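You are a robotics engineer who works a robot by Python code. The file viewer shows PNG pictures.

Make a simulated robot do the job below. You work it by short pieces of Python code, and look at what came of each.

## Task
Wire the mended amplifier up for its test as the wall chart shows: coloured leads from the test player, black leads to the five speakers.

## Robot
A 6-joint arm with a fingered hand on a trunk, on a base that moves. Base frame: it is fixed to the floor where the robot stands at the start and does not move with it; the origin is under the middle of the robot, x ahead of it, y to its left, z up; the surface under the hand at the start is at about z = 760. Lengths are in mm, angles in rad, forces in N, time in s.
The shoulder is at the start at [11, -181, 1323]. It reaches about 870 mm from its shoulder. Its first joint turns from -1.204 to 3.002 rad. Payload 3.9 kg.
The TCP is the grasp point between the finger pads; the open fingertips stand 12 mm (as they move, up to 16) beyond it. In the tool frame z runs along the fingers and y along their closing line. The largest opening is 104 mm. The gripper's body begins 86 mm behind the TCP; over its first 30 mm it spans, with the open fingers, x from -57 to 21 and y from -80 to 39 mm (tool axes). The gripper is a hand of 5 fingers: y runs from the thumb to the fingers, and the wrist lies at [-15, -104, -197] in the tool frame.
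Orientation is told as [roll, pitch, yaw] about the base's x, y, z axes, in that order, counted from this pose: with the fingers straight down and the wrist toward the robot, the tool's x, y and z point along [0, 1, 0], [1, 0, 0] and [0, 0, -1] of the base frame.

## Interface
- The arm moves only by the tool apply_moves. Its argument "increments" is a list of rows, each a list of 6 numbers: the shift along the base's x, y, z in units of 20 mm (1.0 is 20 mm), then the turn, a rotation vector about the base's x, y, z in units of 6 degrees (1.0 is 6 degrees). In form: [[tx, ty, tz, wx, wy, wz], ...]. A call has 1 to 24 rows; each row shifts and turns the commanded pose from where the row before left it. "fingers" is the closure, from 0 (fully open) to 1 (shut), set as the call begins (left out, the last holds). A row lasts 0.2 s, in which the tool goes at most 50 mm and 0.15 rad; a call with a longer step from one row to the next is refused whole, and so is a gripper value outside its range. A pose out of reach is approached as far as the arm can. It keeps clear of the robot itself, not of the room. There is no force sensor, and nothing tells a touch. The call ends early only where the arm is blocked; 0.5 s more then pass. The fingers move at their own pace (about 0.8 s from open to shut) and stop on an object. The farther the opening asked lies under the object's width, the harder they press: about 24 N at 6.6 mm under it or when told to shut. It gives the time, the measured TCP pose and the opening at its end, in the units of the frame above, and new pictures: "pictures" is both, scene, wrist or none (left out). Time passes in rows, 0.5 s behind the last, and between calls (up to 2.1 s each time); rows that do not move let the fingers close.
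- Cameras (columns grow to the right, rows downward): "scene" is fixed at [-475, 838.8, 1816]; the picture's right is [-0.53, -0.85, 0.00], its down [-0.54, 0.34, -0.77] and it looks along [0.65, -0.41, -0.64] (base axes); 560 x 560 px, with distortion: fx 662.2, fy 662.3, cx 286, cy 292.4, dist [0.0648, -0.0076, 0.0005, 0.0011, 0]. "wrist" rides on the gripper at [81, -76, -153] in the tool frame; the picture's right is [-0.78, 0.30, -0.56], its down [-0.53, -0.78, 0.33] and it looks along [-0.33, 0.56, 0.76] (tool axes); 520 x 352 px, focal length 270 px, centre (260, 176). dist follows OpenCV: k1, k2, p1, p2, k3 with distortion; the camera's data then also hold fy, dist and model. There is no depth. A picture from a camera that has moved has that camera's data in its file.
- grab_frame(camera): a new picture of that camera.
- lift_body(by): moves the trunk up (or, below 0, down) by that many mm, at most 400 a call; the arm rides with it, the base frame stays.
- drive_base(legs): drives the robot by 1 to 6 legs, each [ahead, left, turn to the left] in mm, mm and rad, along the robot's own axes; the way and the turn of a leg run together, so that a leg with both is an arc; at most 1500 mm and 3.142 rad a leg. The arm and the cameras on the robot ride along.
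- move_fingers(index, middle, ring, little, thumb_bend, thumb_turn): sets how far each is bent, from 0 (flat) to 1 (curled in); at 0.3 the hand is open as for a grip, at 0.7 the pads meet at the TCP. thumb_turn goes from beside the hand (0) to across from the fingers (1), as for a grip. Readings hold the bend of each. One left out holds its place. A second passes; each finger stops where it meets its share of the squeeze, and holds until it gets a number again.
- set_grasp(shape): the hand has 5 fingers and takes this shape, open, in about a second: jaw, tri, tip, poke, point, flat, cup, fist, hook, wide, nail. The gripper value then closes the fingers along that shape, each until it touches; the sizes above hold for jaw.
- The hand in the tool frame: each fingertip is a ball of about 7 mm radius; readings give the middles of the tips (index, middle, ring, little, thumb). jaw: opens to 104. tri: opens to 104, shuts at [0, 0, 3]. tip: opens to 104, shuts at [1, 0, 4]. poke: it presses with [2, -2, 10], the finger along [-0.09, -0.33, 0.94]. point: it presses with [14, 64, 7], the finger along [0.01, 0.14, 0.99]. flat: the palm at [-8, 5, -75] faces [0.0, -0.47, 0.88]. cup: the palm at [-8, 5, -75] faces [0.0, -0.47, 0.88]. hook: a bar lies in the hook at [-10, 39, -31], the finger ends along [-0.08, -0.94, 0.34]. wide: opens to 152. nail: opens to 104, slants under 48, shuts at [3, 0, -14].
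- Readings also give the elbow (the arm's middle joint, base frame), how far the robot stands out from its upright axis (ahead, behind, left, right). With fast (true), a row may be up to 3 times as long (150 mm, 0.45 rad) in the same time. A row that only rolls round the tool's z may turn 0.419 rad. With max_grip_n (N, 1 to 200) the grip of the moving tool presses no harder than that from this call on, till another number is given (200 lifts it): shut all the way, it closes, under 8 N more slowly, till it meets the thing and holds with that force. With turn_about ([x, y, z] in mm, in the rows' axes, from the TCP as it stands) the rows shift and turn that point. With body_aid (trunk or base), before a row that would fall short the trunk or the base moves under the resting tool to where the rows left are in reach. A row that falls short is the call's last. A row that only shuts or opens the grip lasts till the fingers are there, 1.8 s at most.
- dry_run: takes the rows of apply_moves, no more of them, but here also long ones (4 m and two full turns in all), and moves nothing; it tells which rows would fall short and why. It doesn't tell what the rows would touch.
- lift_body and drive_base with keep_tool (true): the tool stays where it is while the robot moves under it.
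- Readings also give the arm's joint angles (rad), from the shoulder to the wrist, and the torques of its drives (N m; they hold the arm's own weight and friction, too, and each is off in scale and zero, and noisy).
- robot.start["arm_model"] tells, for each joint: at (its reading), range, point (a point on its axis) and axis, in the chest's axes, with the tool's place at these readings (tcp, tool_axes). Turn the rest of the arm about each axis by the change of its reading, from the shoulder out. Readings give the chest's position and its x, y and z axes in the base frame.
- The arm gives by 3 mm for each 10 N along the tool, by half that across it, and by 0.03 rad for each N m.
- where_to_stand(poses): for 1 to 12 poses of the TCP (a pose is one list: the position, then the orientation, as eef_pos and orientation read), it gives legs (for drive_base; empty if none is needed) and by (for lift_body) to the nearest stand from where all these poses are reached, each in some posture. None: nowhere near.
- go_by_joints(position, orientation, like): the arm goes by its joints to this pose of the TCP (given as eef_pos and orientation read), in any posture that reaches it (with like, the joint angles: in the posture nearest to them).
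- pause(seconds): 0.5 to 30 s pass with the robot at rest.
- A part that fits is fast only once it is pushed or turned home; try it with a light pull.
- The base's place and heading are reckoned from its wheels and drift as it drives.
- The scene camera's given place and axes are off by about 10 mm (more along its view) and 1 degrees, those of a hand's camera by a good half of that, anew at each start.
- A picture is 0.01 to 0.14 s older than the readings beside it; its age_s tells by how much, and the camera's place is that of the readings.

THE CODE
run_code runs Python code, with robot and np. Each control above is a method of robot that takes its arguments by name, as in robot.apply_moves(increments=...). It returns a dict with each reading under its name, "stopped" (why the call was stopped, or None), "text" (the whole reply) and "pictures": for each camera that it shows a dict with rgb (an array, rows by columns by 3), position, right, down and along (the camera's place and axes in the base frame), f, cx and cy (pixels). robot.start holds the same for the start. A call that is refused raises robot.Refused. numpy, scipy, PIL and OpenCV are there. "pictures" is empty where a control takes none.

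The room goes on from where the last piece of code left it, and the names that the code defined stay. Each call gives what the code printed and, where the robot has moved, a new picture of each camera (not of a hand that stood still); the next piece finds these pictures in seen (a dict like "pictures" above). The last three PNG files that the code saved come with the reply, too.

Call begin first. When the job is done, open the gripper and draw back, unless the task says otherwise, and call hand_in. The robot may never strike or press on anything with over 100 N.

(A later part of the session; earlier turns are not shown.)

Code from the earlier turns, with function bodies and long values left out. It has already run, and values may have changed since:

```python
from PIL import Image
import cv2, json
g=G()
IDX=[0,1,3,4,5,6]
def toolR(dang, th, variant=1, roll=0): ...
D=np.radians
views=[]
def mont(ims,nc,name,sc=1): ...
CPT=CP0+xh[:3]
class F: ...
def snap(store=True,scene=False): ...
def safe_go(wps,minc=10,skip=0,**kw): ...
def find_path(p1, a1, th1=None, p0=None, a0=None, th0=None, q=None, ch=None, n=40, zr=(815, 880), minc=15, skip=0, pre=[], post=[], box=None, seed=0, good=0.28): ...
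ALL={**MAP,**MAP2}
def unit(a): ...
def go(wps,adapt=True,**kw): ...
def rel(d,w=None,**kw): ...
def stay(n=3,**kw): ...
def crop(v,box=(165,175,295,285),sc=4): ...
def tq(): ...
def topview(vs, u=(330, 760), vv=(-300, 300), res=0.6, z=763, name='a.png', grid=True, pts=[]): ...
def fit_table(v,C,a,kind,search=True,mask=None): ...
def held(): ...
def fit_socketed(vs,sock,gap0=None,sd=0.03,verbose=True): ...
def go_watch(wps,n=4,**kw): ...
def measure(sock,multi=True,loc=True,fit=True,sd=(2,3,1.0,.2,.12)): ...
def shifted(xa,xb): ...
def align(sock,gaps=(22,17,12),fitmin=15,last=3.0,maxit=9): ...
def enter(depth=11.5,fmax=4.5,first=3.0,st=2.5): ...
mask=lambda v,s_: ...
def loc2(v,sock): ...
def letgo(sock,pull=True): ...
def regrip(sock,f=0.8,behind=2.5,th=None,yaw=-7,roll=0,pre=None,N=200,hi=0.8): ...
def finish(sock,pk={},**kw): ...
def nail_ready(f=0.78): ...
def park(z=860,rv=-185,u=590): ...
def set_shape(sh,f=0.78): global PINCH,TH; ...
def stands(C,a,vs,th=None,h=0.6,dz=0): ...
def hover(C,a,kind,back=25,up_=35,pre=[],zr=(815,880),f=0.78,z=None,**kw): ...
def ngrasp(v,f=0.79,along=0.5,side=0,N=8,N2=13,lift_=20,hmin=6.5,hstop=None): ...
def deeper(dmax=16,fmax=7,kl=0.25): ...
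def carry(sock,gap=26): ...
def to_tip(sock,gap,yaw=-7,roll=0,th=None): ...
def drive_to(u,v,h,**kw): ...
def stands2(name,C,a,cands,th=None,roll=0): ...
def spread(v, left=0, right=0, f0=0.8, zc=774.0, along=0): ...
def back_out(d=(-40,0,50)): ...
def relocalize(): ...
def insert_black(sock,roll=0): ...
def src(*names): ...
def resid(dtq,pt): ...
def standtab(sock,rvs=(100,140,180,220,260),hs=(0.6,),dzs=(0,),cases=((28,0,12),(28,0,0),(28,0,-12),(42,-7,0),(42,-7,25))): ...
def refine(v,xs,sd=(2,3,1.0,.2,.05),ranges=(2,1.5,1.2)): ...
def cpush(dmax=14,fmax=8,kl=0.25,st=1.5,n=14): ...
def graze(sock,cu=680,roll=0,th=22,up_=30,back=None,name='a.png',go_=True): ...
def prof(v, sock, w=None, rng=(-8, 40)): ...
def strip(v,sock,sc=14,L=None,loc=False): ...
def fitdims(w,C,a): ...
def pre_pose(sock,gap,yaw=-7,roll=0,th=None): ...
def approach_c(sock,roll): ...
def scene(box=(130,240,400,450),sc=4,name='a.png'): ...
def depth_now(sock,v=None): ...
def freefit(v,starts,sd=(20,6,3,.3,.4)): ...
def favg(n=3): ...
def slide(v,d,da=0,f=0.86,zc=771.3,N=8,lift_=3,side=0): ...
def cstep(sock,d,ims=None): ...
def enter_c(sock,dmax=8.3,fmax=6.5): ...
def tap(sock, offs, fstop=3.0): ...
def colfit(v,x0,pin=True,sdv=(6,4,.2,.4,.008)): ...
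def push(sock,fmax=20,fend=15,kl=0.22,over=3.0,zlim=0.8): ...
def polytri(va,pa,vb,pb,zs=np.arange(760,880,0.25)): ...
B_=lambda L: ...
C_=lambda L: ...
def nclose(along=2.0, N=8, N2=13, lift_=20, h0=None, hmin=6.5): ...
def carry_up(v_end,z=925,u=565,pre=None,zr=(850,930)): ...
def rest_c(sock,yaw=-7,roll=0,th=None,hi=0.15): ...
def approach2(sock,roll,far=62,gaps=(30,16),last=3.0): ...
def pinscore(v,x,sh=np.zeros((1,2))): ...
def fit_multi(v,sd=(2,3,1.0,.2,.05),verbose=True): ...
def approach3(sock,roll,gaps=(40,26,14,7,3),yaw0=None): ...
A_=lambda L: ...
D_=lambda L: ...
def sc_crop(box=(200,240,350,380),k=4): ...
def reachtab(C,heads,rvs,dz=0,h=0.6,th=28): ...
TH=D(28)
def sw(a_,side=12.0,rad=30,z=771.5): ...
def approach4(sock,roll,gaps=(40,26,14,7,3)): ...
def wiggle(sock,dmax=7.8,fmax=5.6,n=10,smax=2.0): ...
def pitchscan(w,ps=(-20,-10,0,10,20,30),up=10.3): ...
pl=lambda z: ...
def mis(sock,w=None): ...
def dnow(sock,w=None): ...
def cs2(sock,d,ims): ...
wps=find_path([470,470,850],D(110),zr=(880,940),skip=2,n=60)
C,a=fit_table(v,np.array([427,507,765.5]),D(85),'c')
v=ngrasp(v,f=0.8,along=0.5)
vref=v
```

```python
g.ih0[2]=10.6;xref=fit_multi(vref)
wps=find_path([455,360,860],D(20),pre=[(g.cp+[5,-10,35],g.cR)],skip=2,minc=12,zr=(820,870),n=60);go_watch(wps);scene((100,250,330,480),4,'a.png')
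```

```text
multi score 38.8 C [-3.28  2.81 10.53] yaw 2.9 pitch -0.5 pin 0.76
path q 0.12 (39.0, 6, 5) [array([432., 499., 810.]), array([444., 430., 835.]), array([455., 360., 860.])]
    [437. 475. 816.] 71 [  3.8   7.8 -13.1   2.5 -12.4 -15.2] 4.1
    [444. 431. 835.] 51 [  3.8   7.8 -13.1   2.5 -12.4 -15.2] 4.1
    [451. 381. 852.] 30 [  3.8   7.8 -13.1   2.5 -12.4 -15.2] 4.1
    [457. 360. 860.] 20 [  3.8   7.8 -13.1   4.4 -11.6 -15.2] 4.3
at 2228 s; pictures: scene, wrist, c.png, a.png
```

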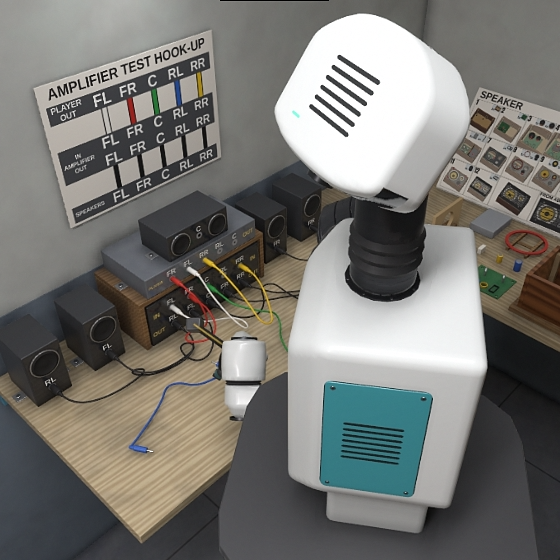

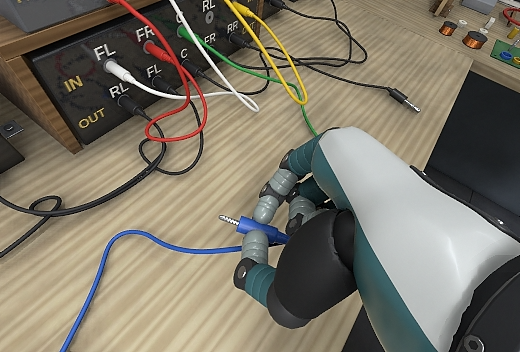

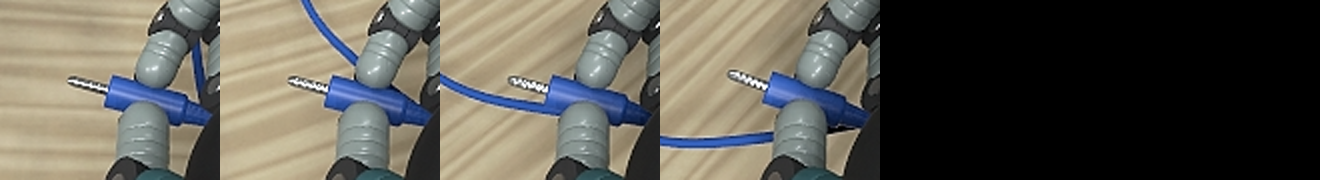

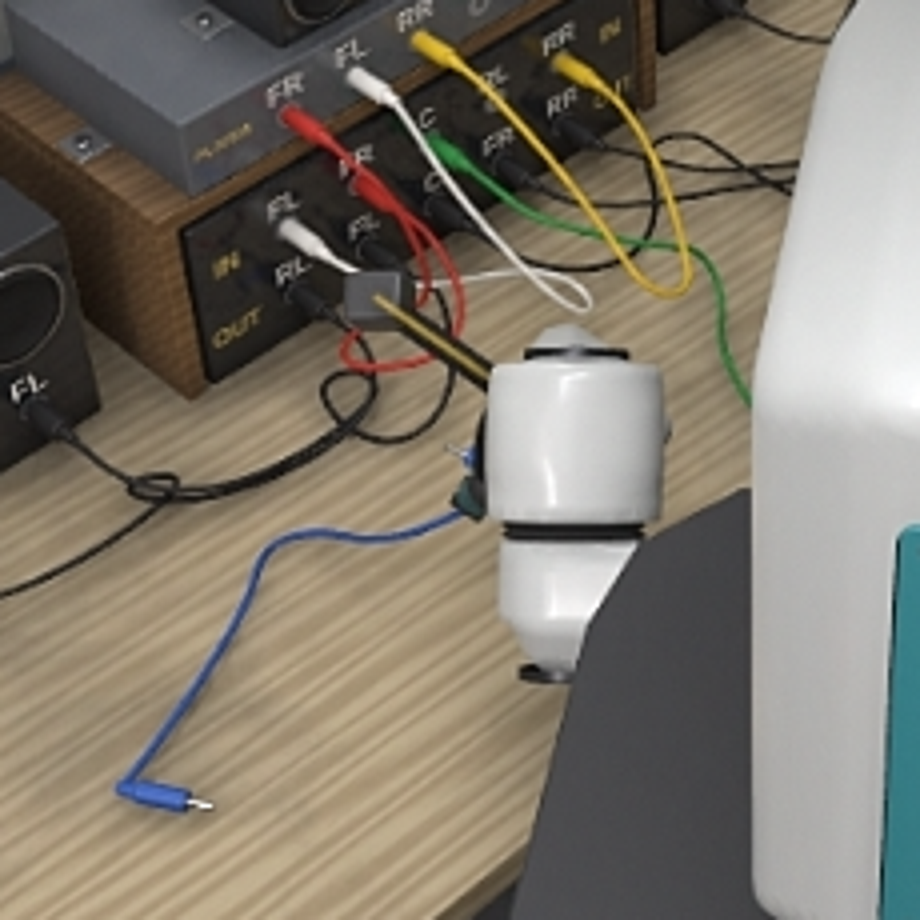

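```python
go([(g.cp+[10,0,10],toolR(D(10),TH))]);drive_to(15,430,0.6);held();print(g.r['opening']);s1=sc_crop((100,250,330,480),3)
drive_to(15,330,0.6);held();print(g.r['opening']);s2=sc_crop((100,250,330,480),3);mont([s1,s2],2,'a.png');v=snap();x=fit_multi(v)
```

```text
base [ 11.01 422.74   0.6 ] tcp [458.72 259.23 868.93]
4.3
base [ 12.17 334.75   0.61] tcp [463.28 165.12 869.33]
4.3
multi score 36.8 C [-2.83  2.68 10.55] yaw -1.4 pitch -0.5 pin 0.89
at 2233 s; pictures: scene, wrist, a.png
```

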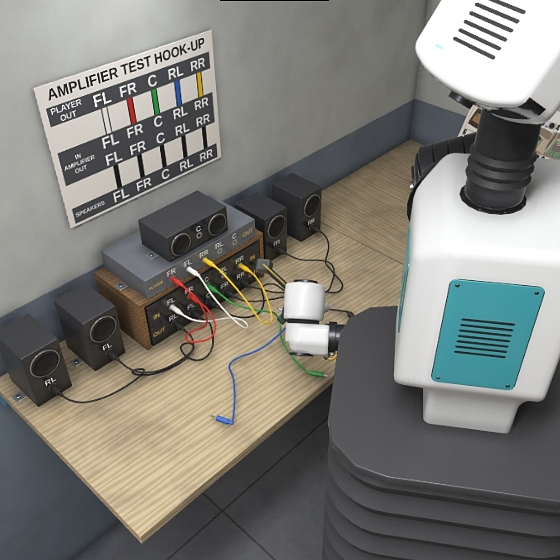

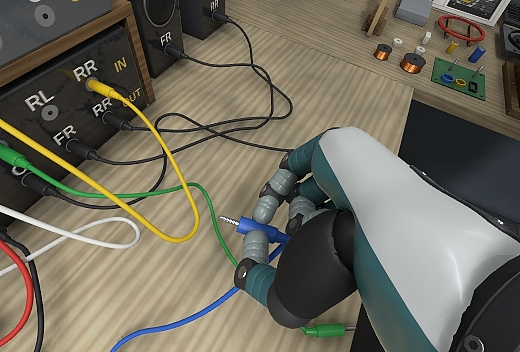

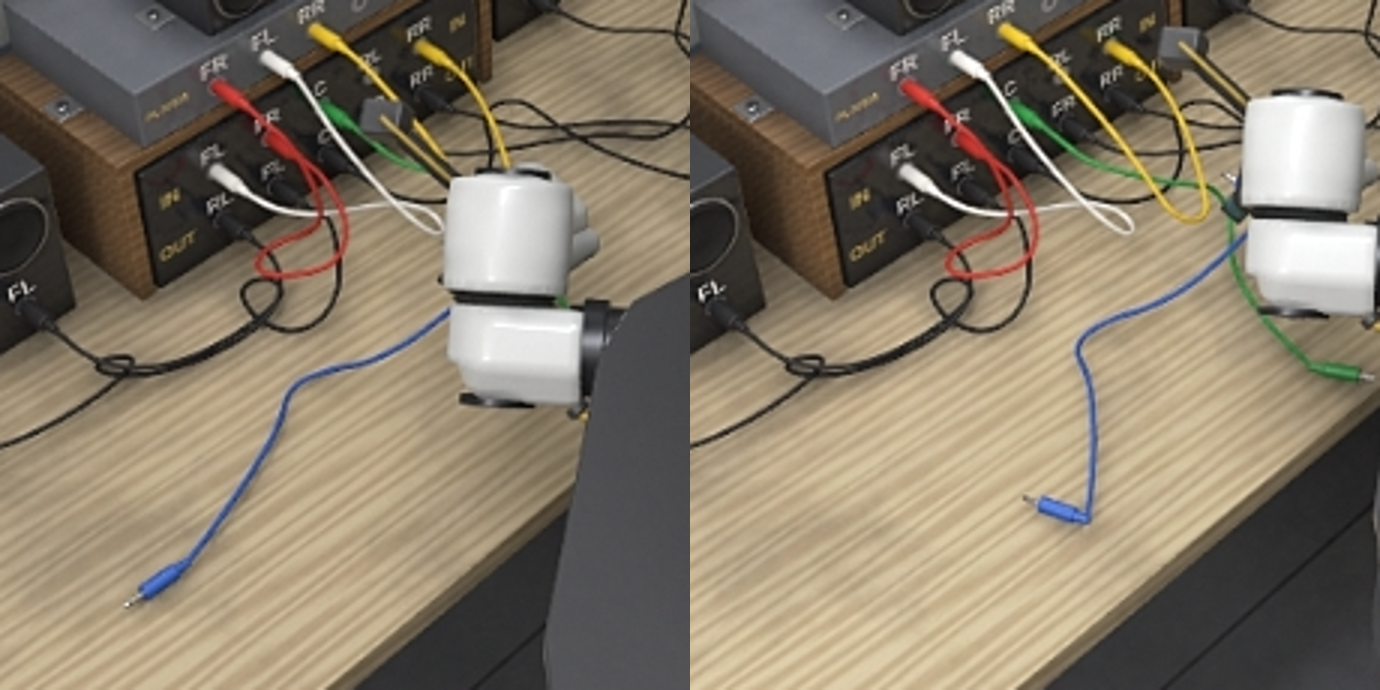

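```python
safe_go([(np.array([480,85,880.]),toolR(D(5),TH))],skip=2,step=12,hold=3);held();print(g.r['opening']);v=snap();x=fit_multi(v)
mont([crop(w,(210,195,290,255),8) for w in (vref,v)],2,'b.png');print(vref['tips'][[0,4]].ravel(),v['tips'][[0,4]].ravel());scene((150,250,350,450),5,'a.png')
```

```text
4.3
multi score 35.2 C [-2.83  2.78 10.57] yaw -1.1 pitch -0.4 pin 0.83
[  3.8   7.8 -13.1   2.5 -12.4 -15.2] [  3.8   7.8 -13.1   4.4 -11.6 -15.2]
at 2236 s; pictures: scene, wrist, b.png, a.png
```

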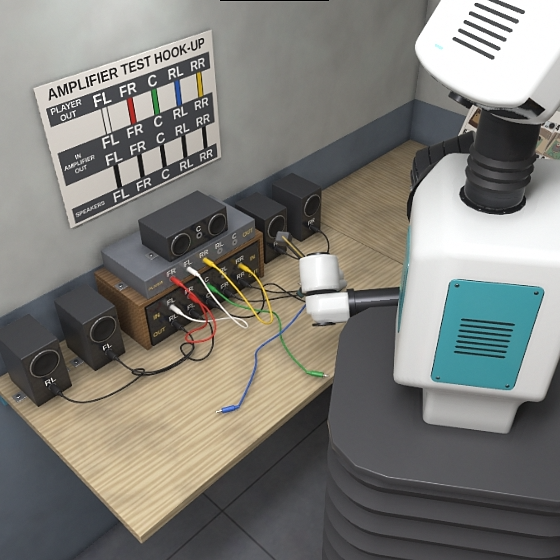

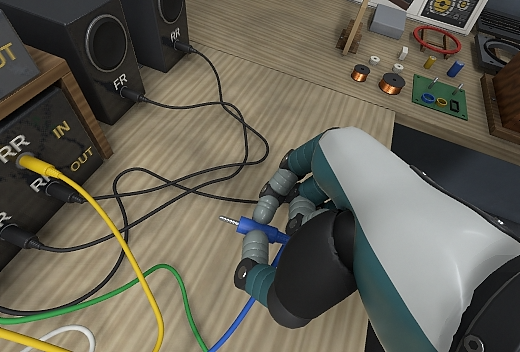

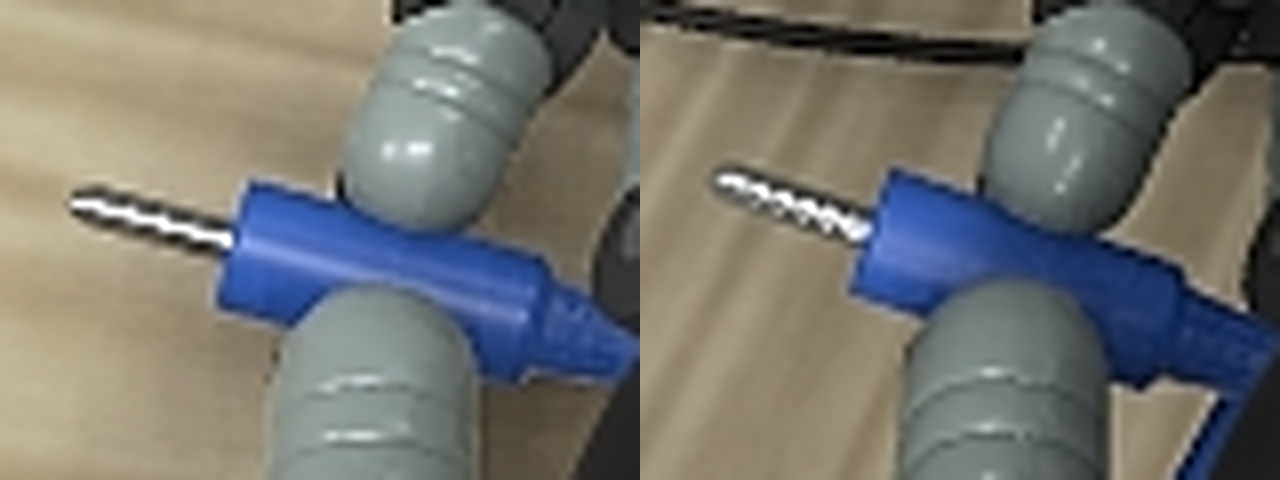

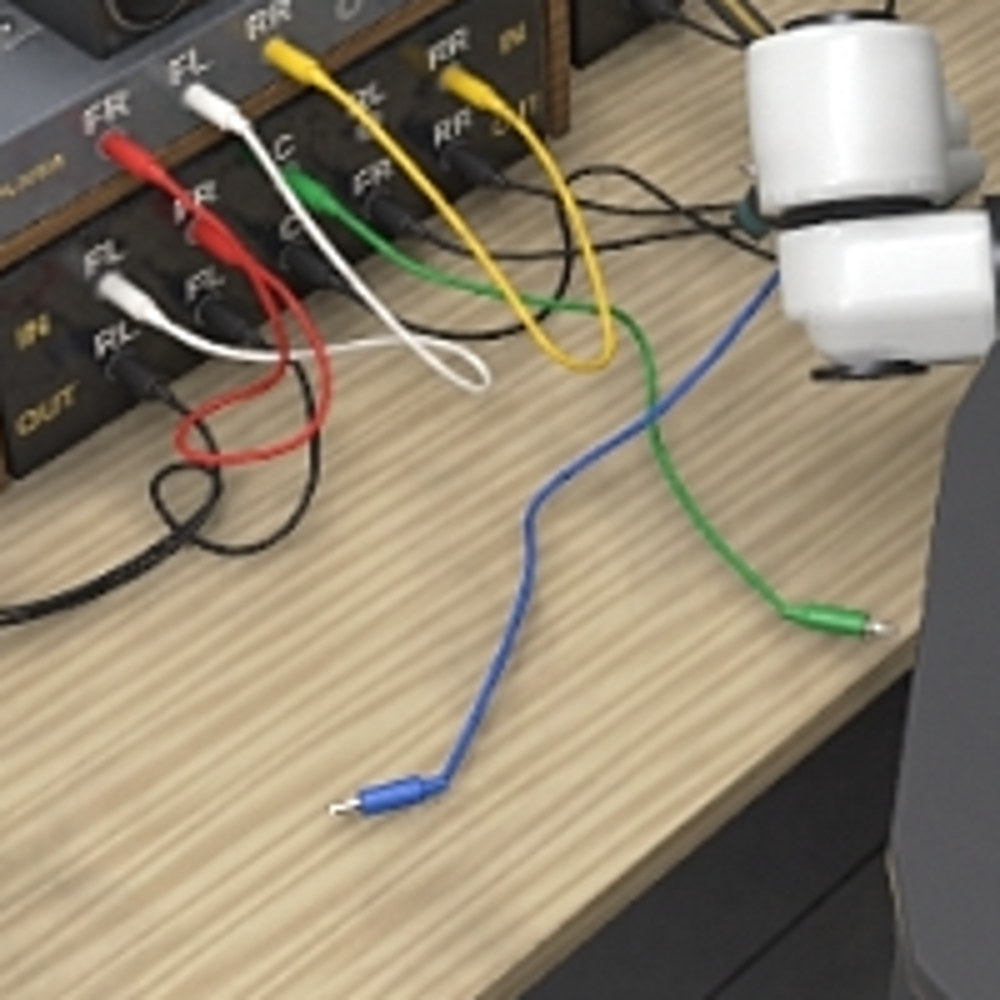

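```python
safe_go([(np.array([495,15,880.]),toolR(D(5),TH))],skip=2,step=12,hold=3);held();print(g.r['opening']);s1=sc_crop((150,250,350,450),3)
safe_go([(np.array([510,100,925.]),toolR(D(0),TH)),(np.array([560,140,935.]),toolR(D(0),TH))],skip=2,step=15,hold=3);held();print(g.r['opening']);s2=sc_crop((150,250,350,450),3);mont([s1,s2],2,'a.png')
v=relocalize();x=fit_multi(v);g.ih=x
mont([crop(w,(210,195,290,255),8) for w in (vref,v)],2,'b.png');print(vref['tips'][[0,4]].ravel(),v['tips'][[0,4]].ravel())
standtab('P_RL',rvs=(150,185,220),cases=((28,0,10),(28,0,15),(28,0,20),(42,-7,0),(42,-7,25)))
standtab('IN_RL',rvs=(150,190,220),cases=((42,-7,0),(42,-7,10),(42,-7,25)))
```

```text
4.3
4.3
loc 3 rings shift [1.37 1.68] 0.11 deg res 0.04 view dev [ 0.    0.   -0.11] vs cmd [0.03 0.3  0.1 ] [0.31 0.03 0.31]
multi score 31.5 C [-3.    2.83 10.56] yaw -1.2 pitch -0.5 pin 0.80
[  3.8   7.8 -13.1   2.5 -12.4 -15.2] [  3.8   7.8 -13.1   4.4 -11.6 -15.2]
P_RL h 0.6 dz 0 rv 150  0.37  0.41  0.44  0.24  0.28
P_RL h 0.6 dz 0 rv 185  0.43  0.45  0.47  0.32  0.23
P_RL h 0.6 dz 0 rv 220  0.46  0.48  0.52  0.41  0.16
IN_RL h 0.6 dz 0 rv 150  0.21  0.26  0.22
IN_RL h 0.6 dz 0 rv 190  0.29  0.27  0.19
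IN_RL h 0.6 dz 0 rv 220  0.29  0.26  0.17
at 2242 s; pictures: scene, wrist, a.png, b.png
```

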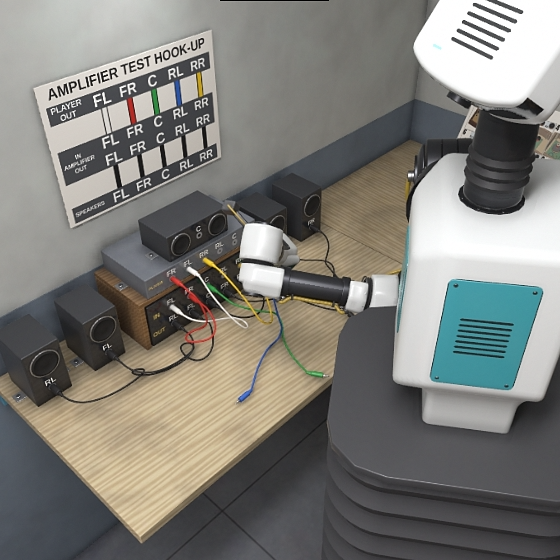

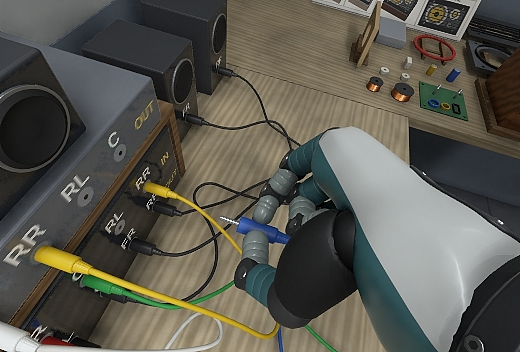

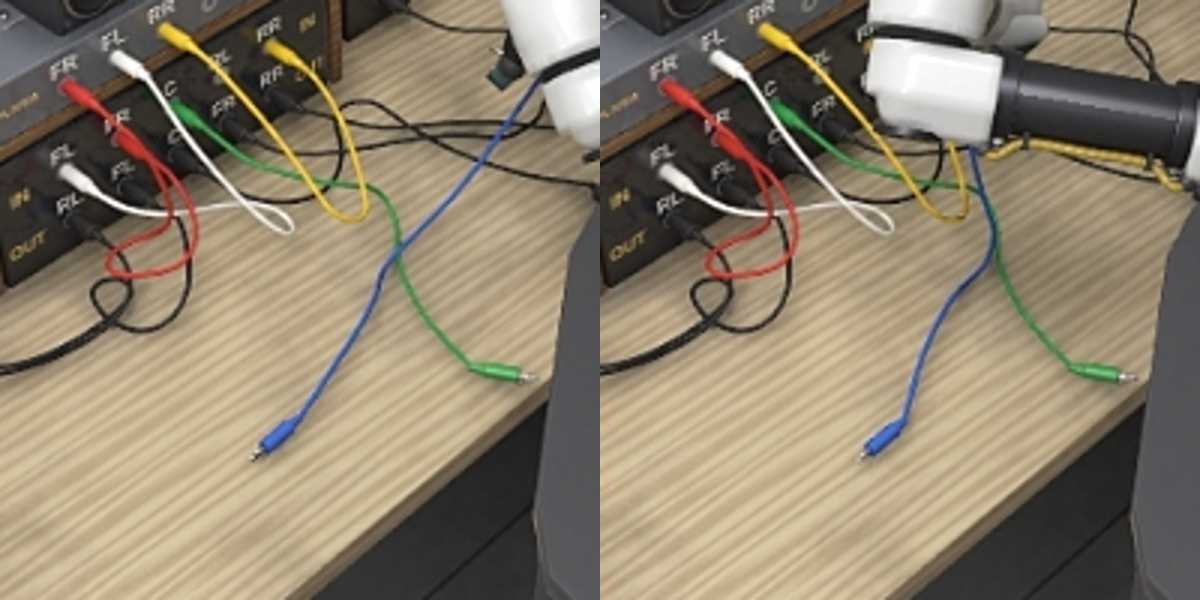

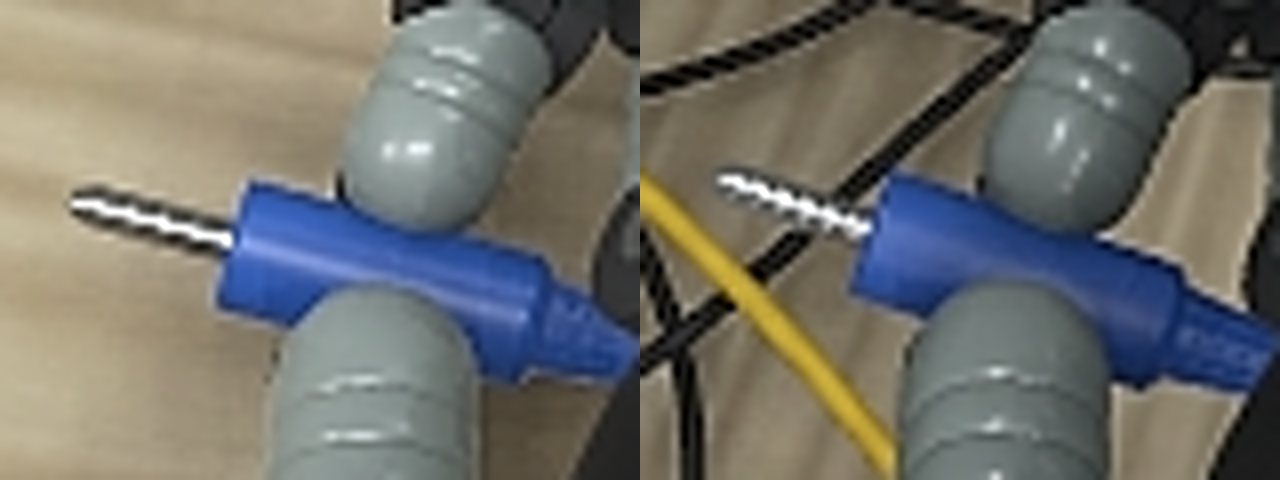

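```python
v=approach4('P_RL',15)
mont([crop(w,(210,195,290,255),8) for w in (vref,v)],2,'b.png');print(vref['tips'][[0,4]].ravel(),v['tips'][[0,4]].ravel())
```

```text
C [-2.86  2.88 10.58] yaw -0.7 pitch -0.3 sc 32 rings 3 tip-sock [-53.6    0.22  -0.69] dir 0.3 0.4
   C [-2.74  2.88 10.6 ] yaw -0.5 pitch -0.2 sc 36 rings 4 tip-sock [-39.86   0.44  -0.23] dir 0.5 0.6
   C [-2.79  2.89 10.6 ] yaw -0.6 pitch -0.3 sc 33 rings 4 tip-sock [-26.08   0.35   0.06] dir 0.4 0.5
   C [-2.92  2.87 10.58] yaw -0.2 pitch -0.4 sc 31 rings 0 tip-sock [-14.06   0.07  -0.02] dir 0.5 0.5
   C [-2.82  2.87 10.59] yaw -0.6 pitch -0.2 sc 33 rings 0 tip-sock [-6.97 -0.03  0.03] dir 0.5 0.5
   C [-2.68  2.87 10.59] yaw -0.7 pitch -0.1 sc 36 rings 0 tip-sock [-3.01  0.04 -0.03] dir 0.4 0.5
(6.0, 50, 1) op 4.3
[  3.8   7.8 -13.1   2.5 -12.4 -15.2] [  3.8   7.8 -13.1   4.4 -11.6 -15.2]
at 2253 s; pictures: scene, wrist, a.png, b.png
```

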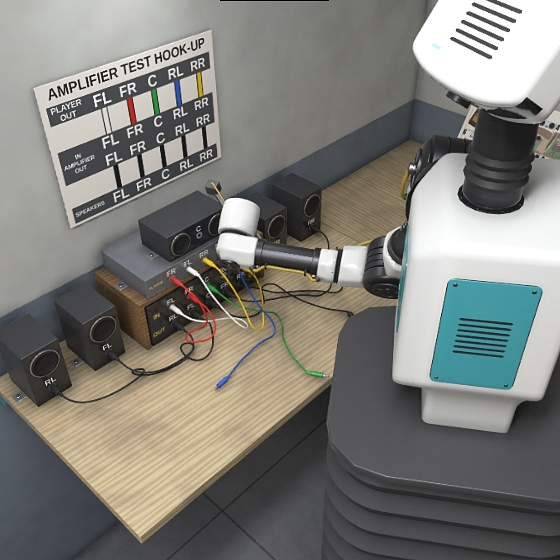

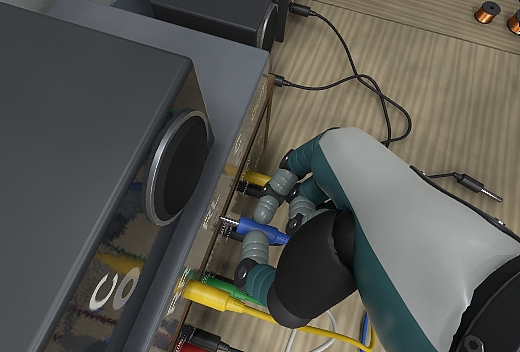

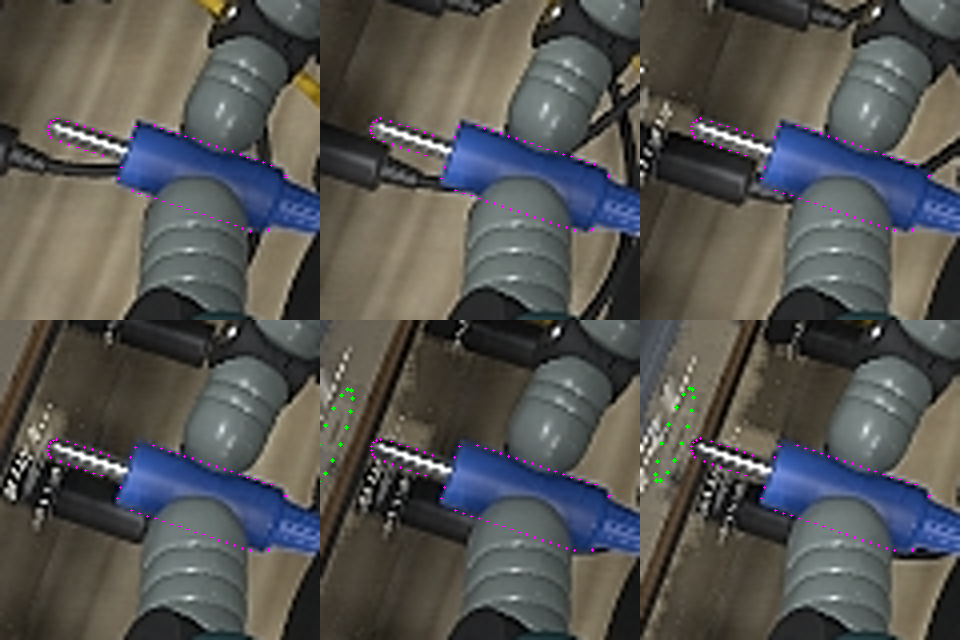

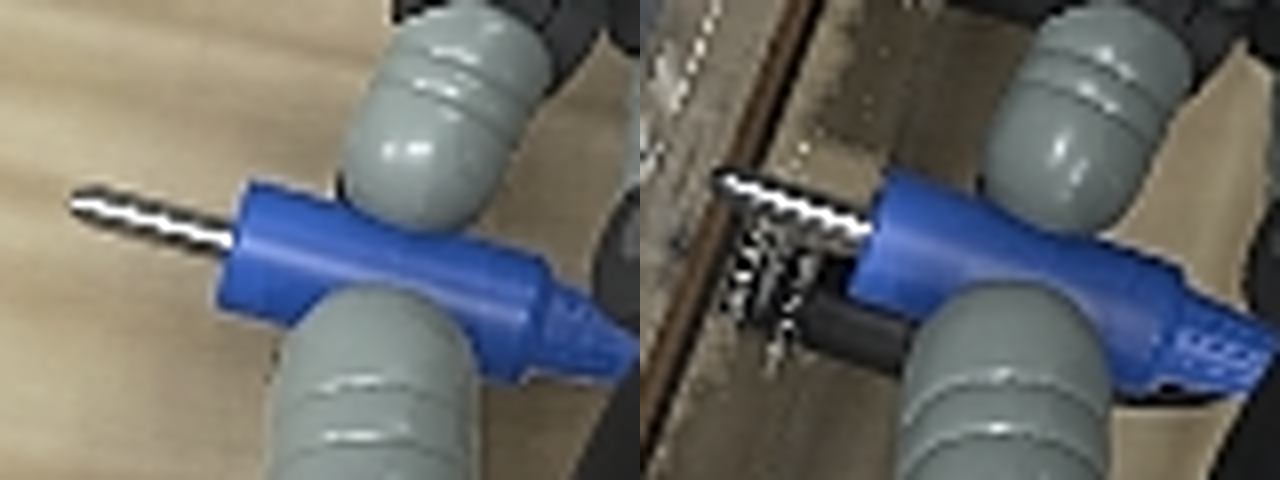

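```python
def probe(sock,off=-0.3,n=3):
    e=unit((g.cp+g.cR@CPT-ALL[sock])*[0,1,1]);rel(e*(off-g.off),tol=10);g.off=off;g.T0=(tq()+np.array(stay(1)['joint torques'])[IDX])/2;ims=[];g.xs0=g.ih[0]
    f,r=cs2(sock,[0.8-g.dep,0,0],ims)
    for i in range(n):
        x=views[-1]['x']
        if -f[0]<1.8 and abs(x[3]-g.ih[3])<D(3.5): f,r=cs2(sock,[1.0,0,0],ims)
    mont(ims,4,'b.png')
probe('P_RL',-0.3)
```

```text
[3.8 0.  0. ] dep 0.8 real 0.5 F [-0.48  0.22  0.31] along -3.2 yaw 1.3 op 3.9 pinch [-26.96  -1.83   2.52]
[1. 0. 0.] dep 1.8 real 2.3 F [-1.74  0.35  0.75] along -2.9 yaw -1.4 op 3.9 pinch [-24.25  -0.72   3.49]
[1. 0. 0.] dep 2.8 real 2.3 F [-1.02  0.3   0.44] along -2.9 yaw -1.5 op 3.9 pinch [-24.26  -0.66   3.49]
[1. 0. 0.] dep 3.8 real 1.9 F [-2.73  0.15  0.24] along -3.0 yaw -0.8 op 3.9 pinch [-24.61  -1.55   2.11]
at 2261 s; pictures: scene, wrist, b.png
```

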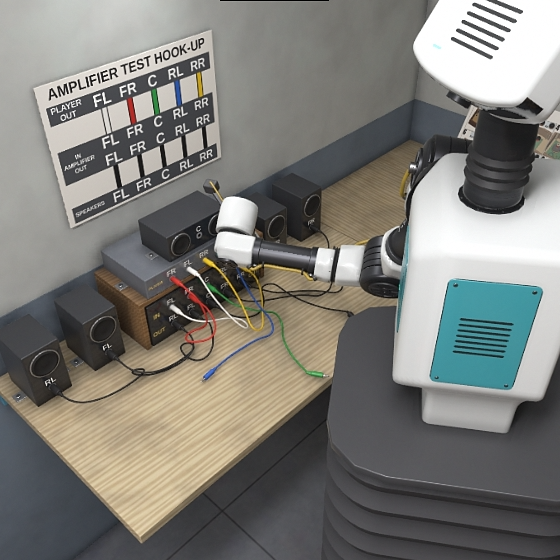

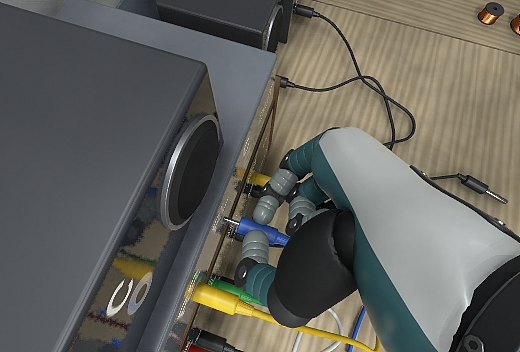

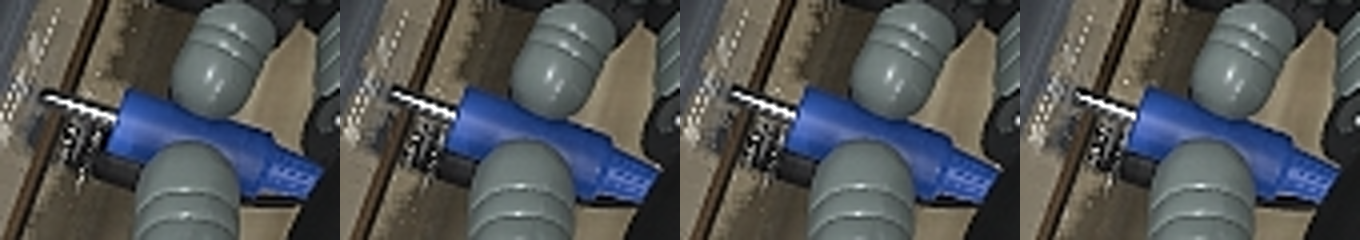

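```python
ims=[]
for d_ in [(0.3,0,0.9),(0.8,0,0.7),(0.9,0,0)]:
    f,r=cs2('P_RL',d_,ims)
    if g.r['opening']<2.5 or -f[0]>4.2: break
mont(ims,4,'b.png')
```

```text
[0.3 0.  0.9] dep 4.1 real 3.6 F [-2.39  0.62  0.37] along -3.4 yaw 0.5 op 3.7 pinch [-23.29  -1.36   2.49]
[0.8 0.  0.7] dep 4.9 real 2.8 F [-1.51 -0.6  -0.75] along -3.7 yaw 0.3 op 3.4 pinch [-23.81  -1.63   4.55]
[0.9 0.  0. ] dep 5.8 real 3.1 F [-2.88  0.17 -0.14] along -3.9 yaw 0.8 op 3.5 pinch [-23.38  -1.84   4.45]
at 2268 s; pictures: scene, wrist, b.png
```

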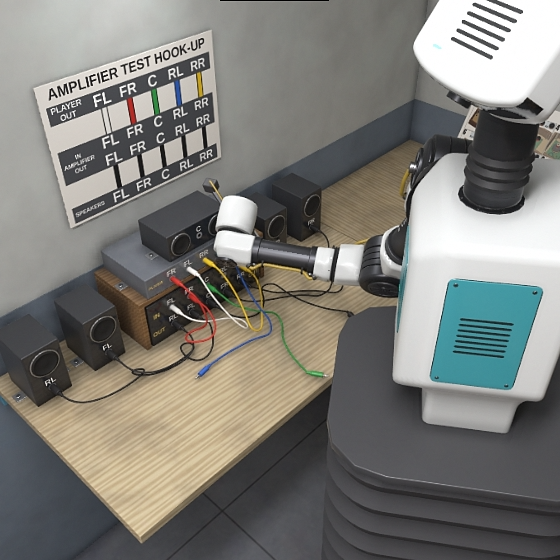

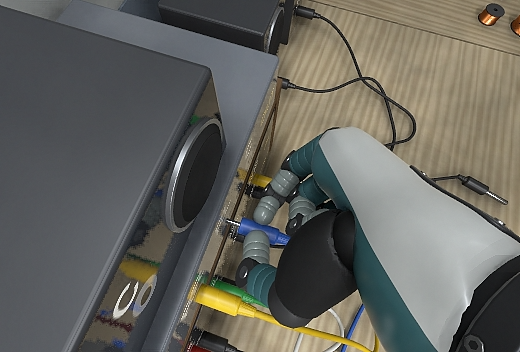

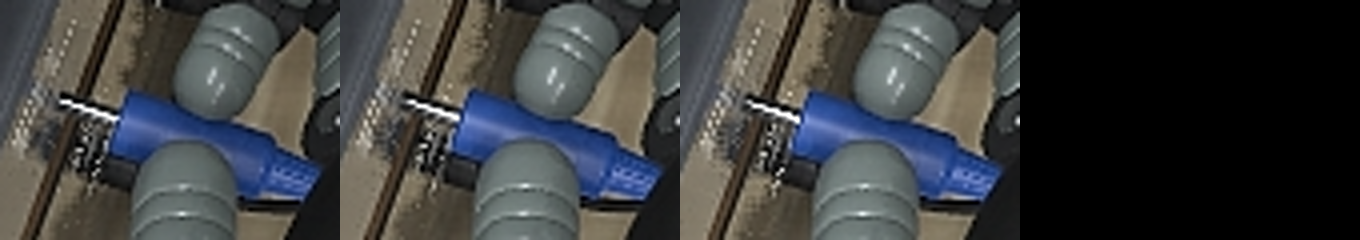

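```python
ims=[]
for d_ in [(0.5,0.3,0.8),(0.6,0.2,0)]:
    f,r=cs2('P_RL',d_,ims)
    if g.r['opening']<2.5 or -f[0]>4.6: break
mont(ims,4,'b.png')
```

```text
[0.5 0.3 0.8] dep 6.3 real 3.3 F [-4.21  0.11  0.11] along -3.9 yaw 1.4 op 3.5 pinch [-23.18  -2.     4.6 ]
[0.6 0.2 0. ] dep 6.9 real 4.5 F [-4.85 -0.28 -0.56] along -3.9 yaw 1.4 op 3.5 pinch [-21.99  -1.76   4.61]
at 2272 s; pictures: scene, wrist, b.png
```

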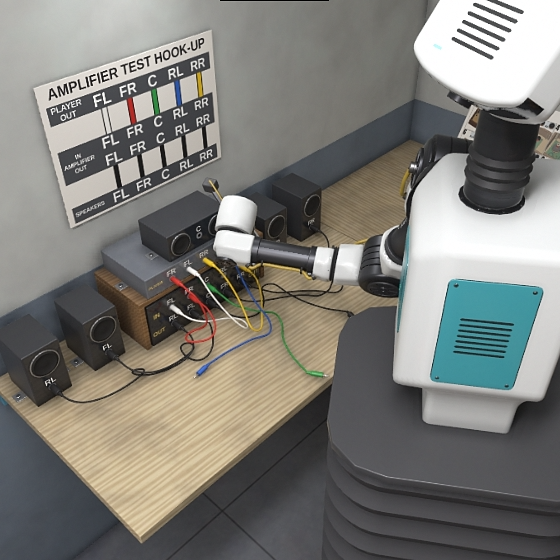

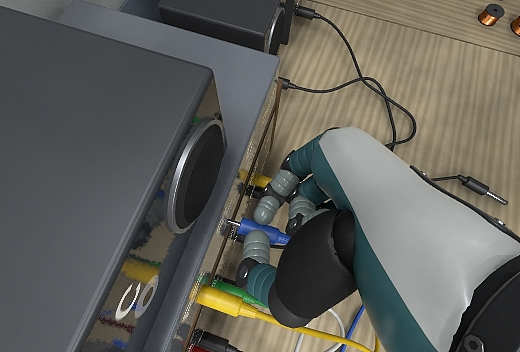

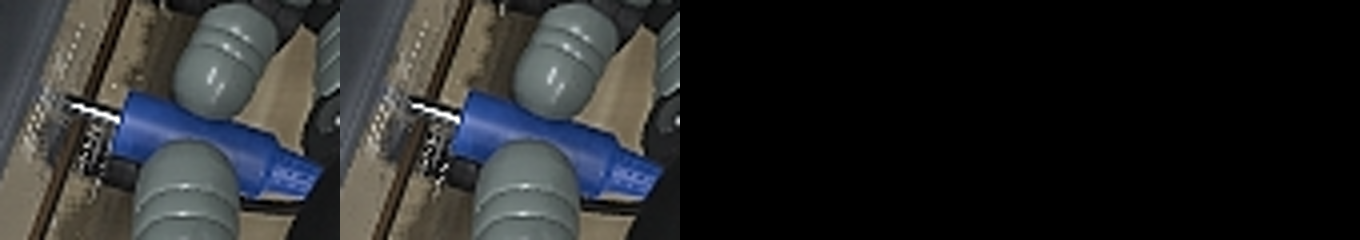

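```python
ims=[]
for d_ in [(0,0.9,0.3),(0,0.2,-1.0),(0,-0.8,0),(0,0,1.2)]:
    f,r=cs2('P_RL',d_,ims)
    if g.r['opening']<2.4 or r>5.4: break
mont(ims,4,'b.png')
```

```text
[0.  0.9 0.3] dep 6.9 real 4.8 F [-3.59 -1.1  -1.27] along -3.6 yaw -1.2 op 3.5 pinch [-22.04  -1.25   4.86]
[ 0.   0.2 -1. ] dep 6.9 real 4.9 F [-3.58 -0.94 -0.29] along -3.5 yaw -2.9 op 3.5 pinch [-21.95  -0.49   4.01]
[ 0.  -0.8  0. ] dep 6.9 real 5.8 F [-4.46 -0.28  0.3 ] along -3.5 yaw -2.2 op 3.5 pinch [-21.06  -0.92   4.7 ]
at 2276 s; pictures: scene, wrist, b.png
```

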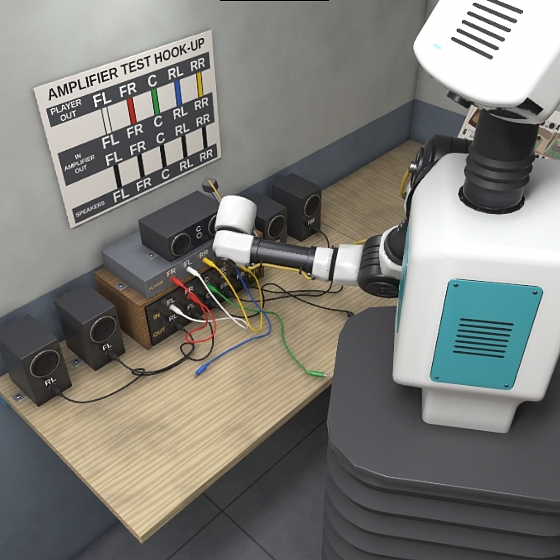

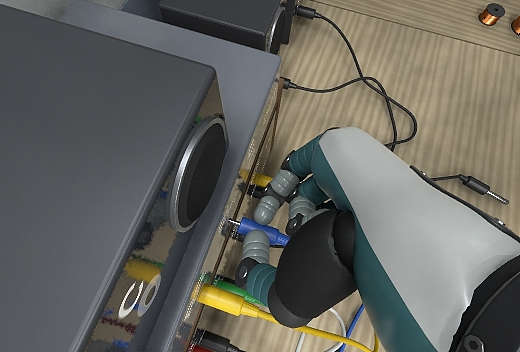

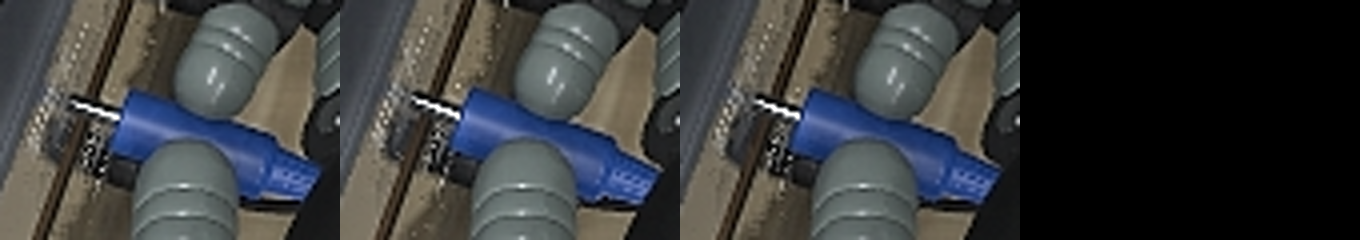

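```python
ims=[]
for d_ in [(0.4,-0.3,0.7),(0.6,0.2,0.3),(0.5,0,-0.7),(0.5,-0.3,0.5)]:
    f,r=cs2('P_RL',d_,ims)
    if g.r['opening']<2.4 or -f[0]>5.7: break
mont(ims,4,'b.png')
```

```text
[ 0.4 -0.3  0.7] dep 7.3 real 5.3 F [-1.78 -3.52 -2.05] along -3.2 yaw 4.9 op 2.9 pinch [-19.87  -4.29   5.5 ]
[0.6 0.2 0.3] dep 7.9 real 6.4 F [-0.19  1.04  0.47] along -4.4 yaw -2.0 op 3.1 pinch [-18.44  -0.71   5.82]
[ 0.5  0.  -0.7] dep 8.4 real 6.2 F [-0.98  0.59  0.99] along -4.7 yaw 1.0 op 3.0 pinch [-18.33  -1.2    3.97]
[ 0.5 -0.3  0.5] dep 8.9 real 6.2 F [-2.44  0.93  0.6 ] along -4.8 yaw 2.3 op 3.2 pinch [-18.22  -1.62   4.17]
at 2282 s; pictures: scene, wrist, b.png
```

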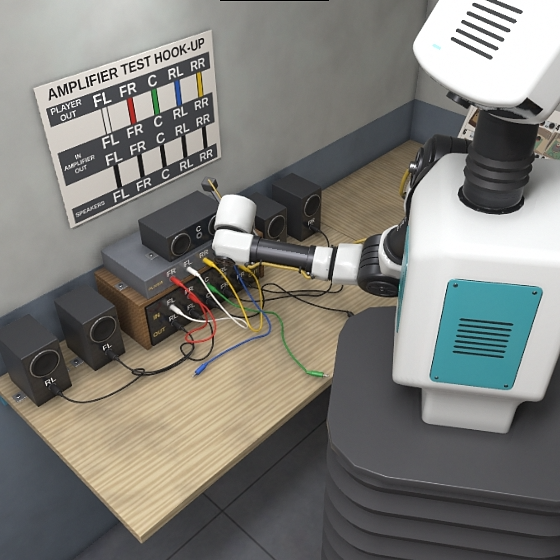

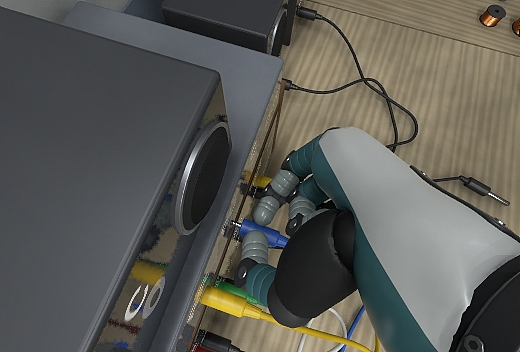

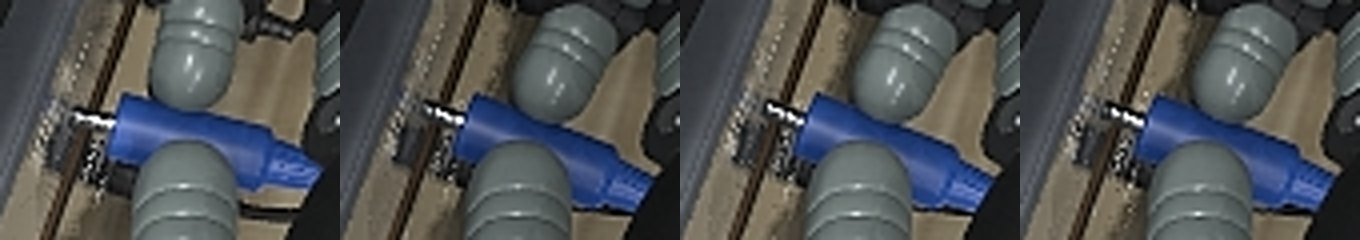

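```python
ims=[]
for d_ in [(0.9,0.3,0.4),(0.8,0.2,0),(0.7,0,-0.4),(0.6,0,0.4)]:
    f,r=cs2('P_RL',d_,ims)
    if g.r['opening']<2.0 or -f[0]>5.5 or r>8: break
mont(ims,4,'b.png')
```

```text
[0.9 0.3 0.4] dep 9.8 real 6.9 F [-1.82  0.54  0.29] along -5.4 yaw 1.2 op 3.8 pinch [-17.51  -1.73   6.38]
[0.8 0.2 0. ] dep 10.6 real 6.6 F [-1.1   0.45  0.61] along -5.7 yaw 1.4 op 3.8 pinch [-17.56  -1.73   6.38]
[ 0.7  0.  -0.4] dep 11.3 real 7.0 F [-3.5  -0.1  -0.11] along -5.3 yaw 0.8 op 3.4 pinch [-17.84  -1.99   4.98]
[0.6 0.  0.4] dep 11.9 real 7.2 F [-4.8  -0.46 -0.48] along -5.3 yaw -0.0 op 3.4 pinch [-17.61  -1.97   4.99]
at 2286 s; pictures: scene, wrist, b.png
```

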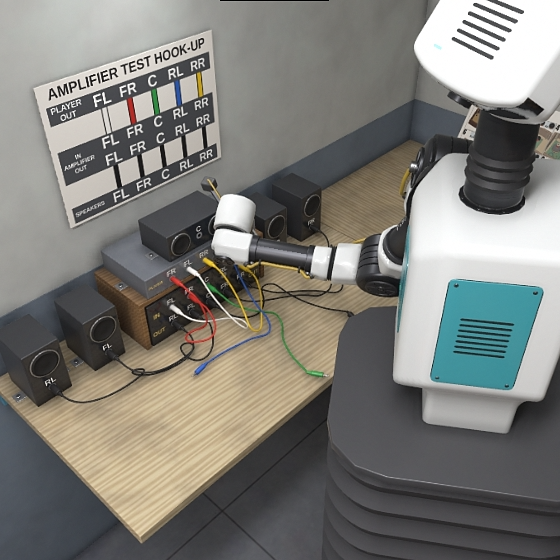

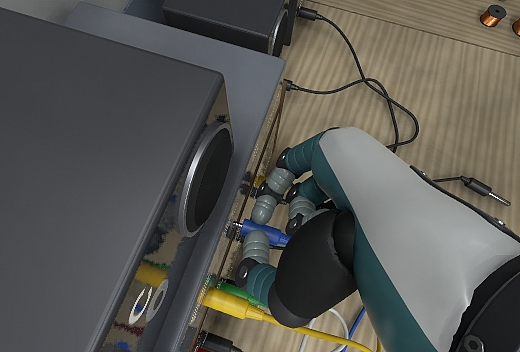

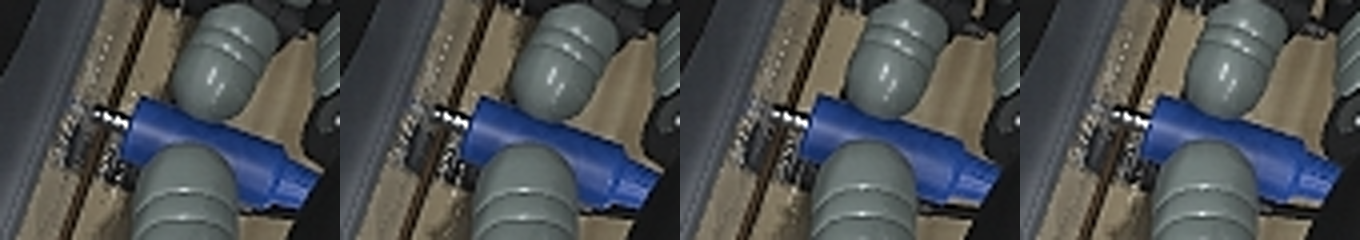

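```python
ims=[];f,r=cs2('P_RL',(0.3,0.6,0.3),ims)
rel([min(0,g.f[0]+0.7)/2.3,0,0],tol=10);to_tip('P_RL',6.5);v=loc2(snap(),'P_RL');xs=fit_socketed([v],'P_RL',sd=0.12)
mont([ims[0],cv2.resize(crop(v,(180,180,290,270),4),(340,240))],2,'b.png');Image.fromarray(strip(v,'P_RL',14,25.3)).save('a.png');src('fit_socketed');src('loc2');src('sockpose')
```

```text
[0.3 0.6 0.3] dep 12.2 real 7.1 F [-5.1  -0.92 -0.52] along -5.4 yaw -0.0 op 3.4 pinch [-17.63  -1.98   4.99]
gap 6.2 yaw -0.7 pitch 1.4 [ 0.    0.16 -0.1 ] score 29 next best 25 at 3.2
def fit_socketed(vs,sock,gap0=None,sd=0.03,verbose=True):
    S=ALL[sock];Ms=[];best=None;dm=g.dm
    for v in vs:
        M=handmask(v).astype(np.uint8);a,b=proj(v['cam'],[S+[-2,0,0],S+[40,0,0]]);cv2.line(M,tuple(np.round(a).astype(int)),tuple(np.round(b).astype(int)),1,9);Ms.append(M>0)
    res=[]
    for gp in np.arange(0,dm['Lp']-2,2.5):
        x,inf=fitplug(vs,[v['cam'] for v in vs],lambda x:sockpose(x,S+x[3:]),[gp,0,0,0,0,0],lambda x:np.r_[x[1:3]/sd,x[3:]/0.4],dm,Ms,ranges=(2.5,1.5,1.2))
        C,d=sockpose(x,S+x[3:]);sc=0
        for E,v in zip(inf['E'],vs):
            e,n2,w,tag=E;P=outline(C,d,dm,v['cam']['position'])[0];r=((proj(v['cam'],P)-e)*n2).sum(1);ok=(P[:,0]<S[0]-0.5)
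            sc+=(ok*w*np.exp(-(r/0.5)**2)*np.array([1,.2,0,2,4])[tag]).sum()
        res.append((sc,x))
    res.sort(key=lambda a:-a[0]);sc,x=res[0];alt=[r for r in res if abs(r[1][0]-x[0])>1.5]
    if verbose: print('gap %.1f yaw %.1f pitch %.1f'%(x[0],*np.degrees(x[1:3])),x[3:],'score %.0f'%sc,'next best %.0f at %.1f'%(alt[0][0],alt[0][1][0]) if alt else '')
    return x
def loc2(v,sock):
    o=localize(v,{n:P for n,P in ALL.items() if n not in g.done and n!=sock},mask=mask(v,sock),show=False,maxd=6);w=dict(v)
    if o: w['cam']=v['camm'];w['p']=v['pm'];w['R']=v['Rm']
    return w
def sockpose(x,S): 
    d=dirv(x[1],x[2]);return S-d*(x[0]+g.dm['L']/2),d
at 2297 s; pictures: scene, wrist, b.png, a.png
```

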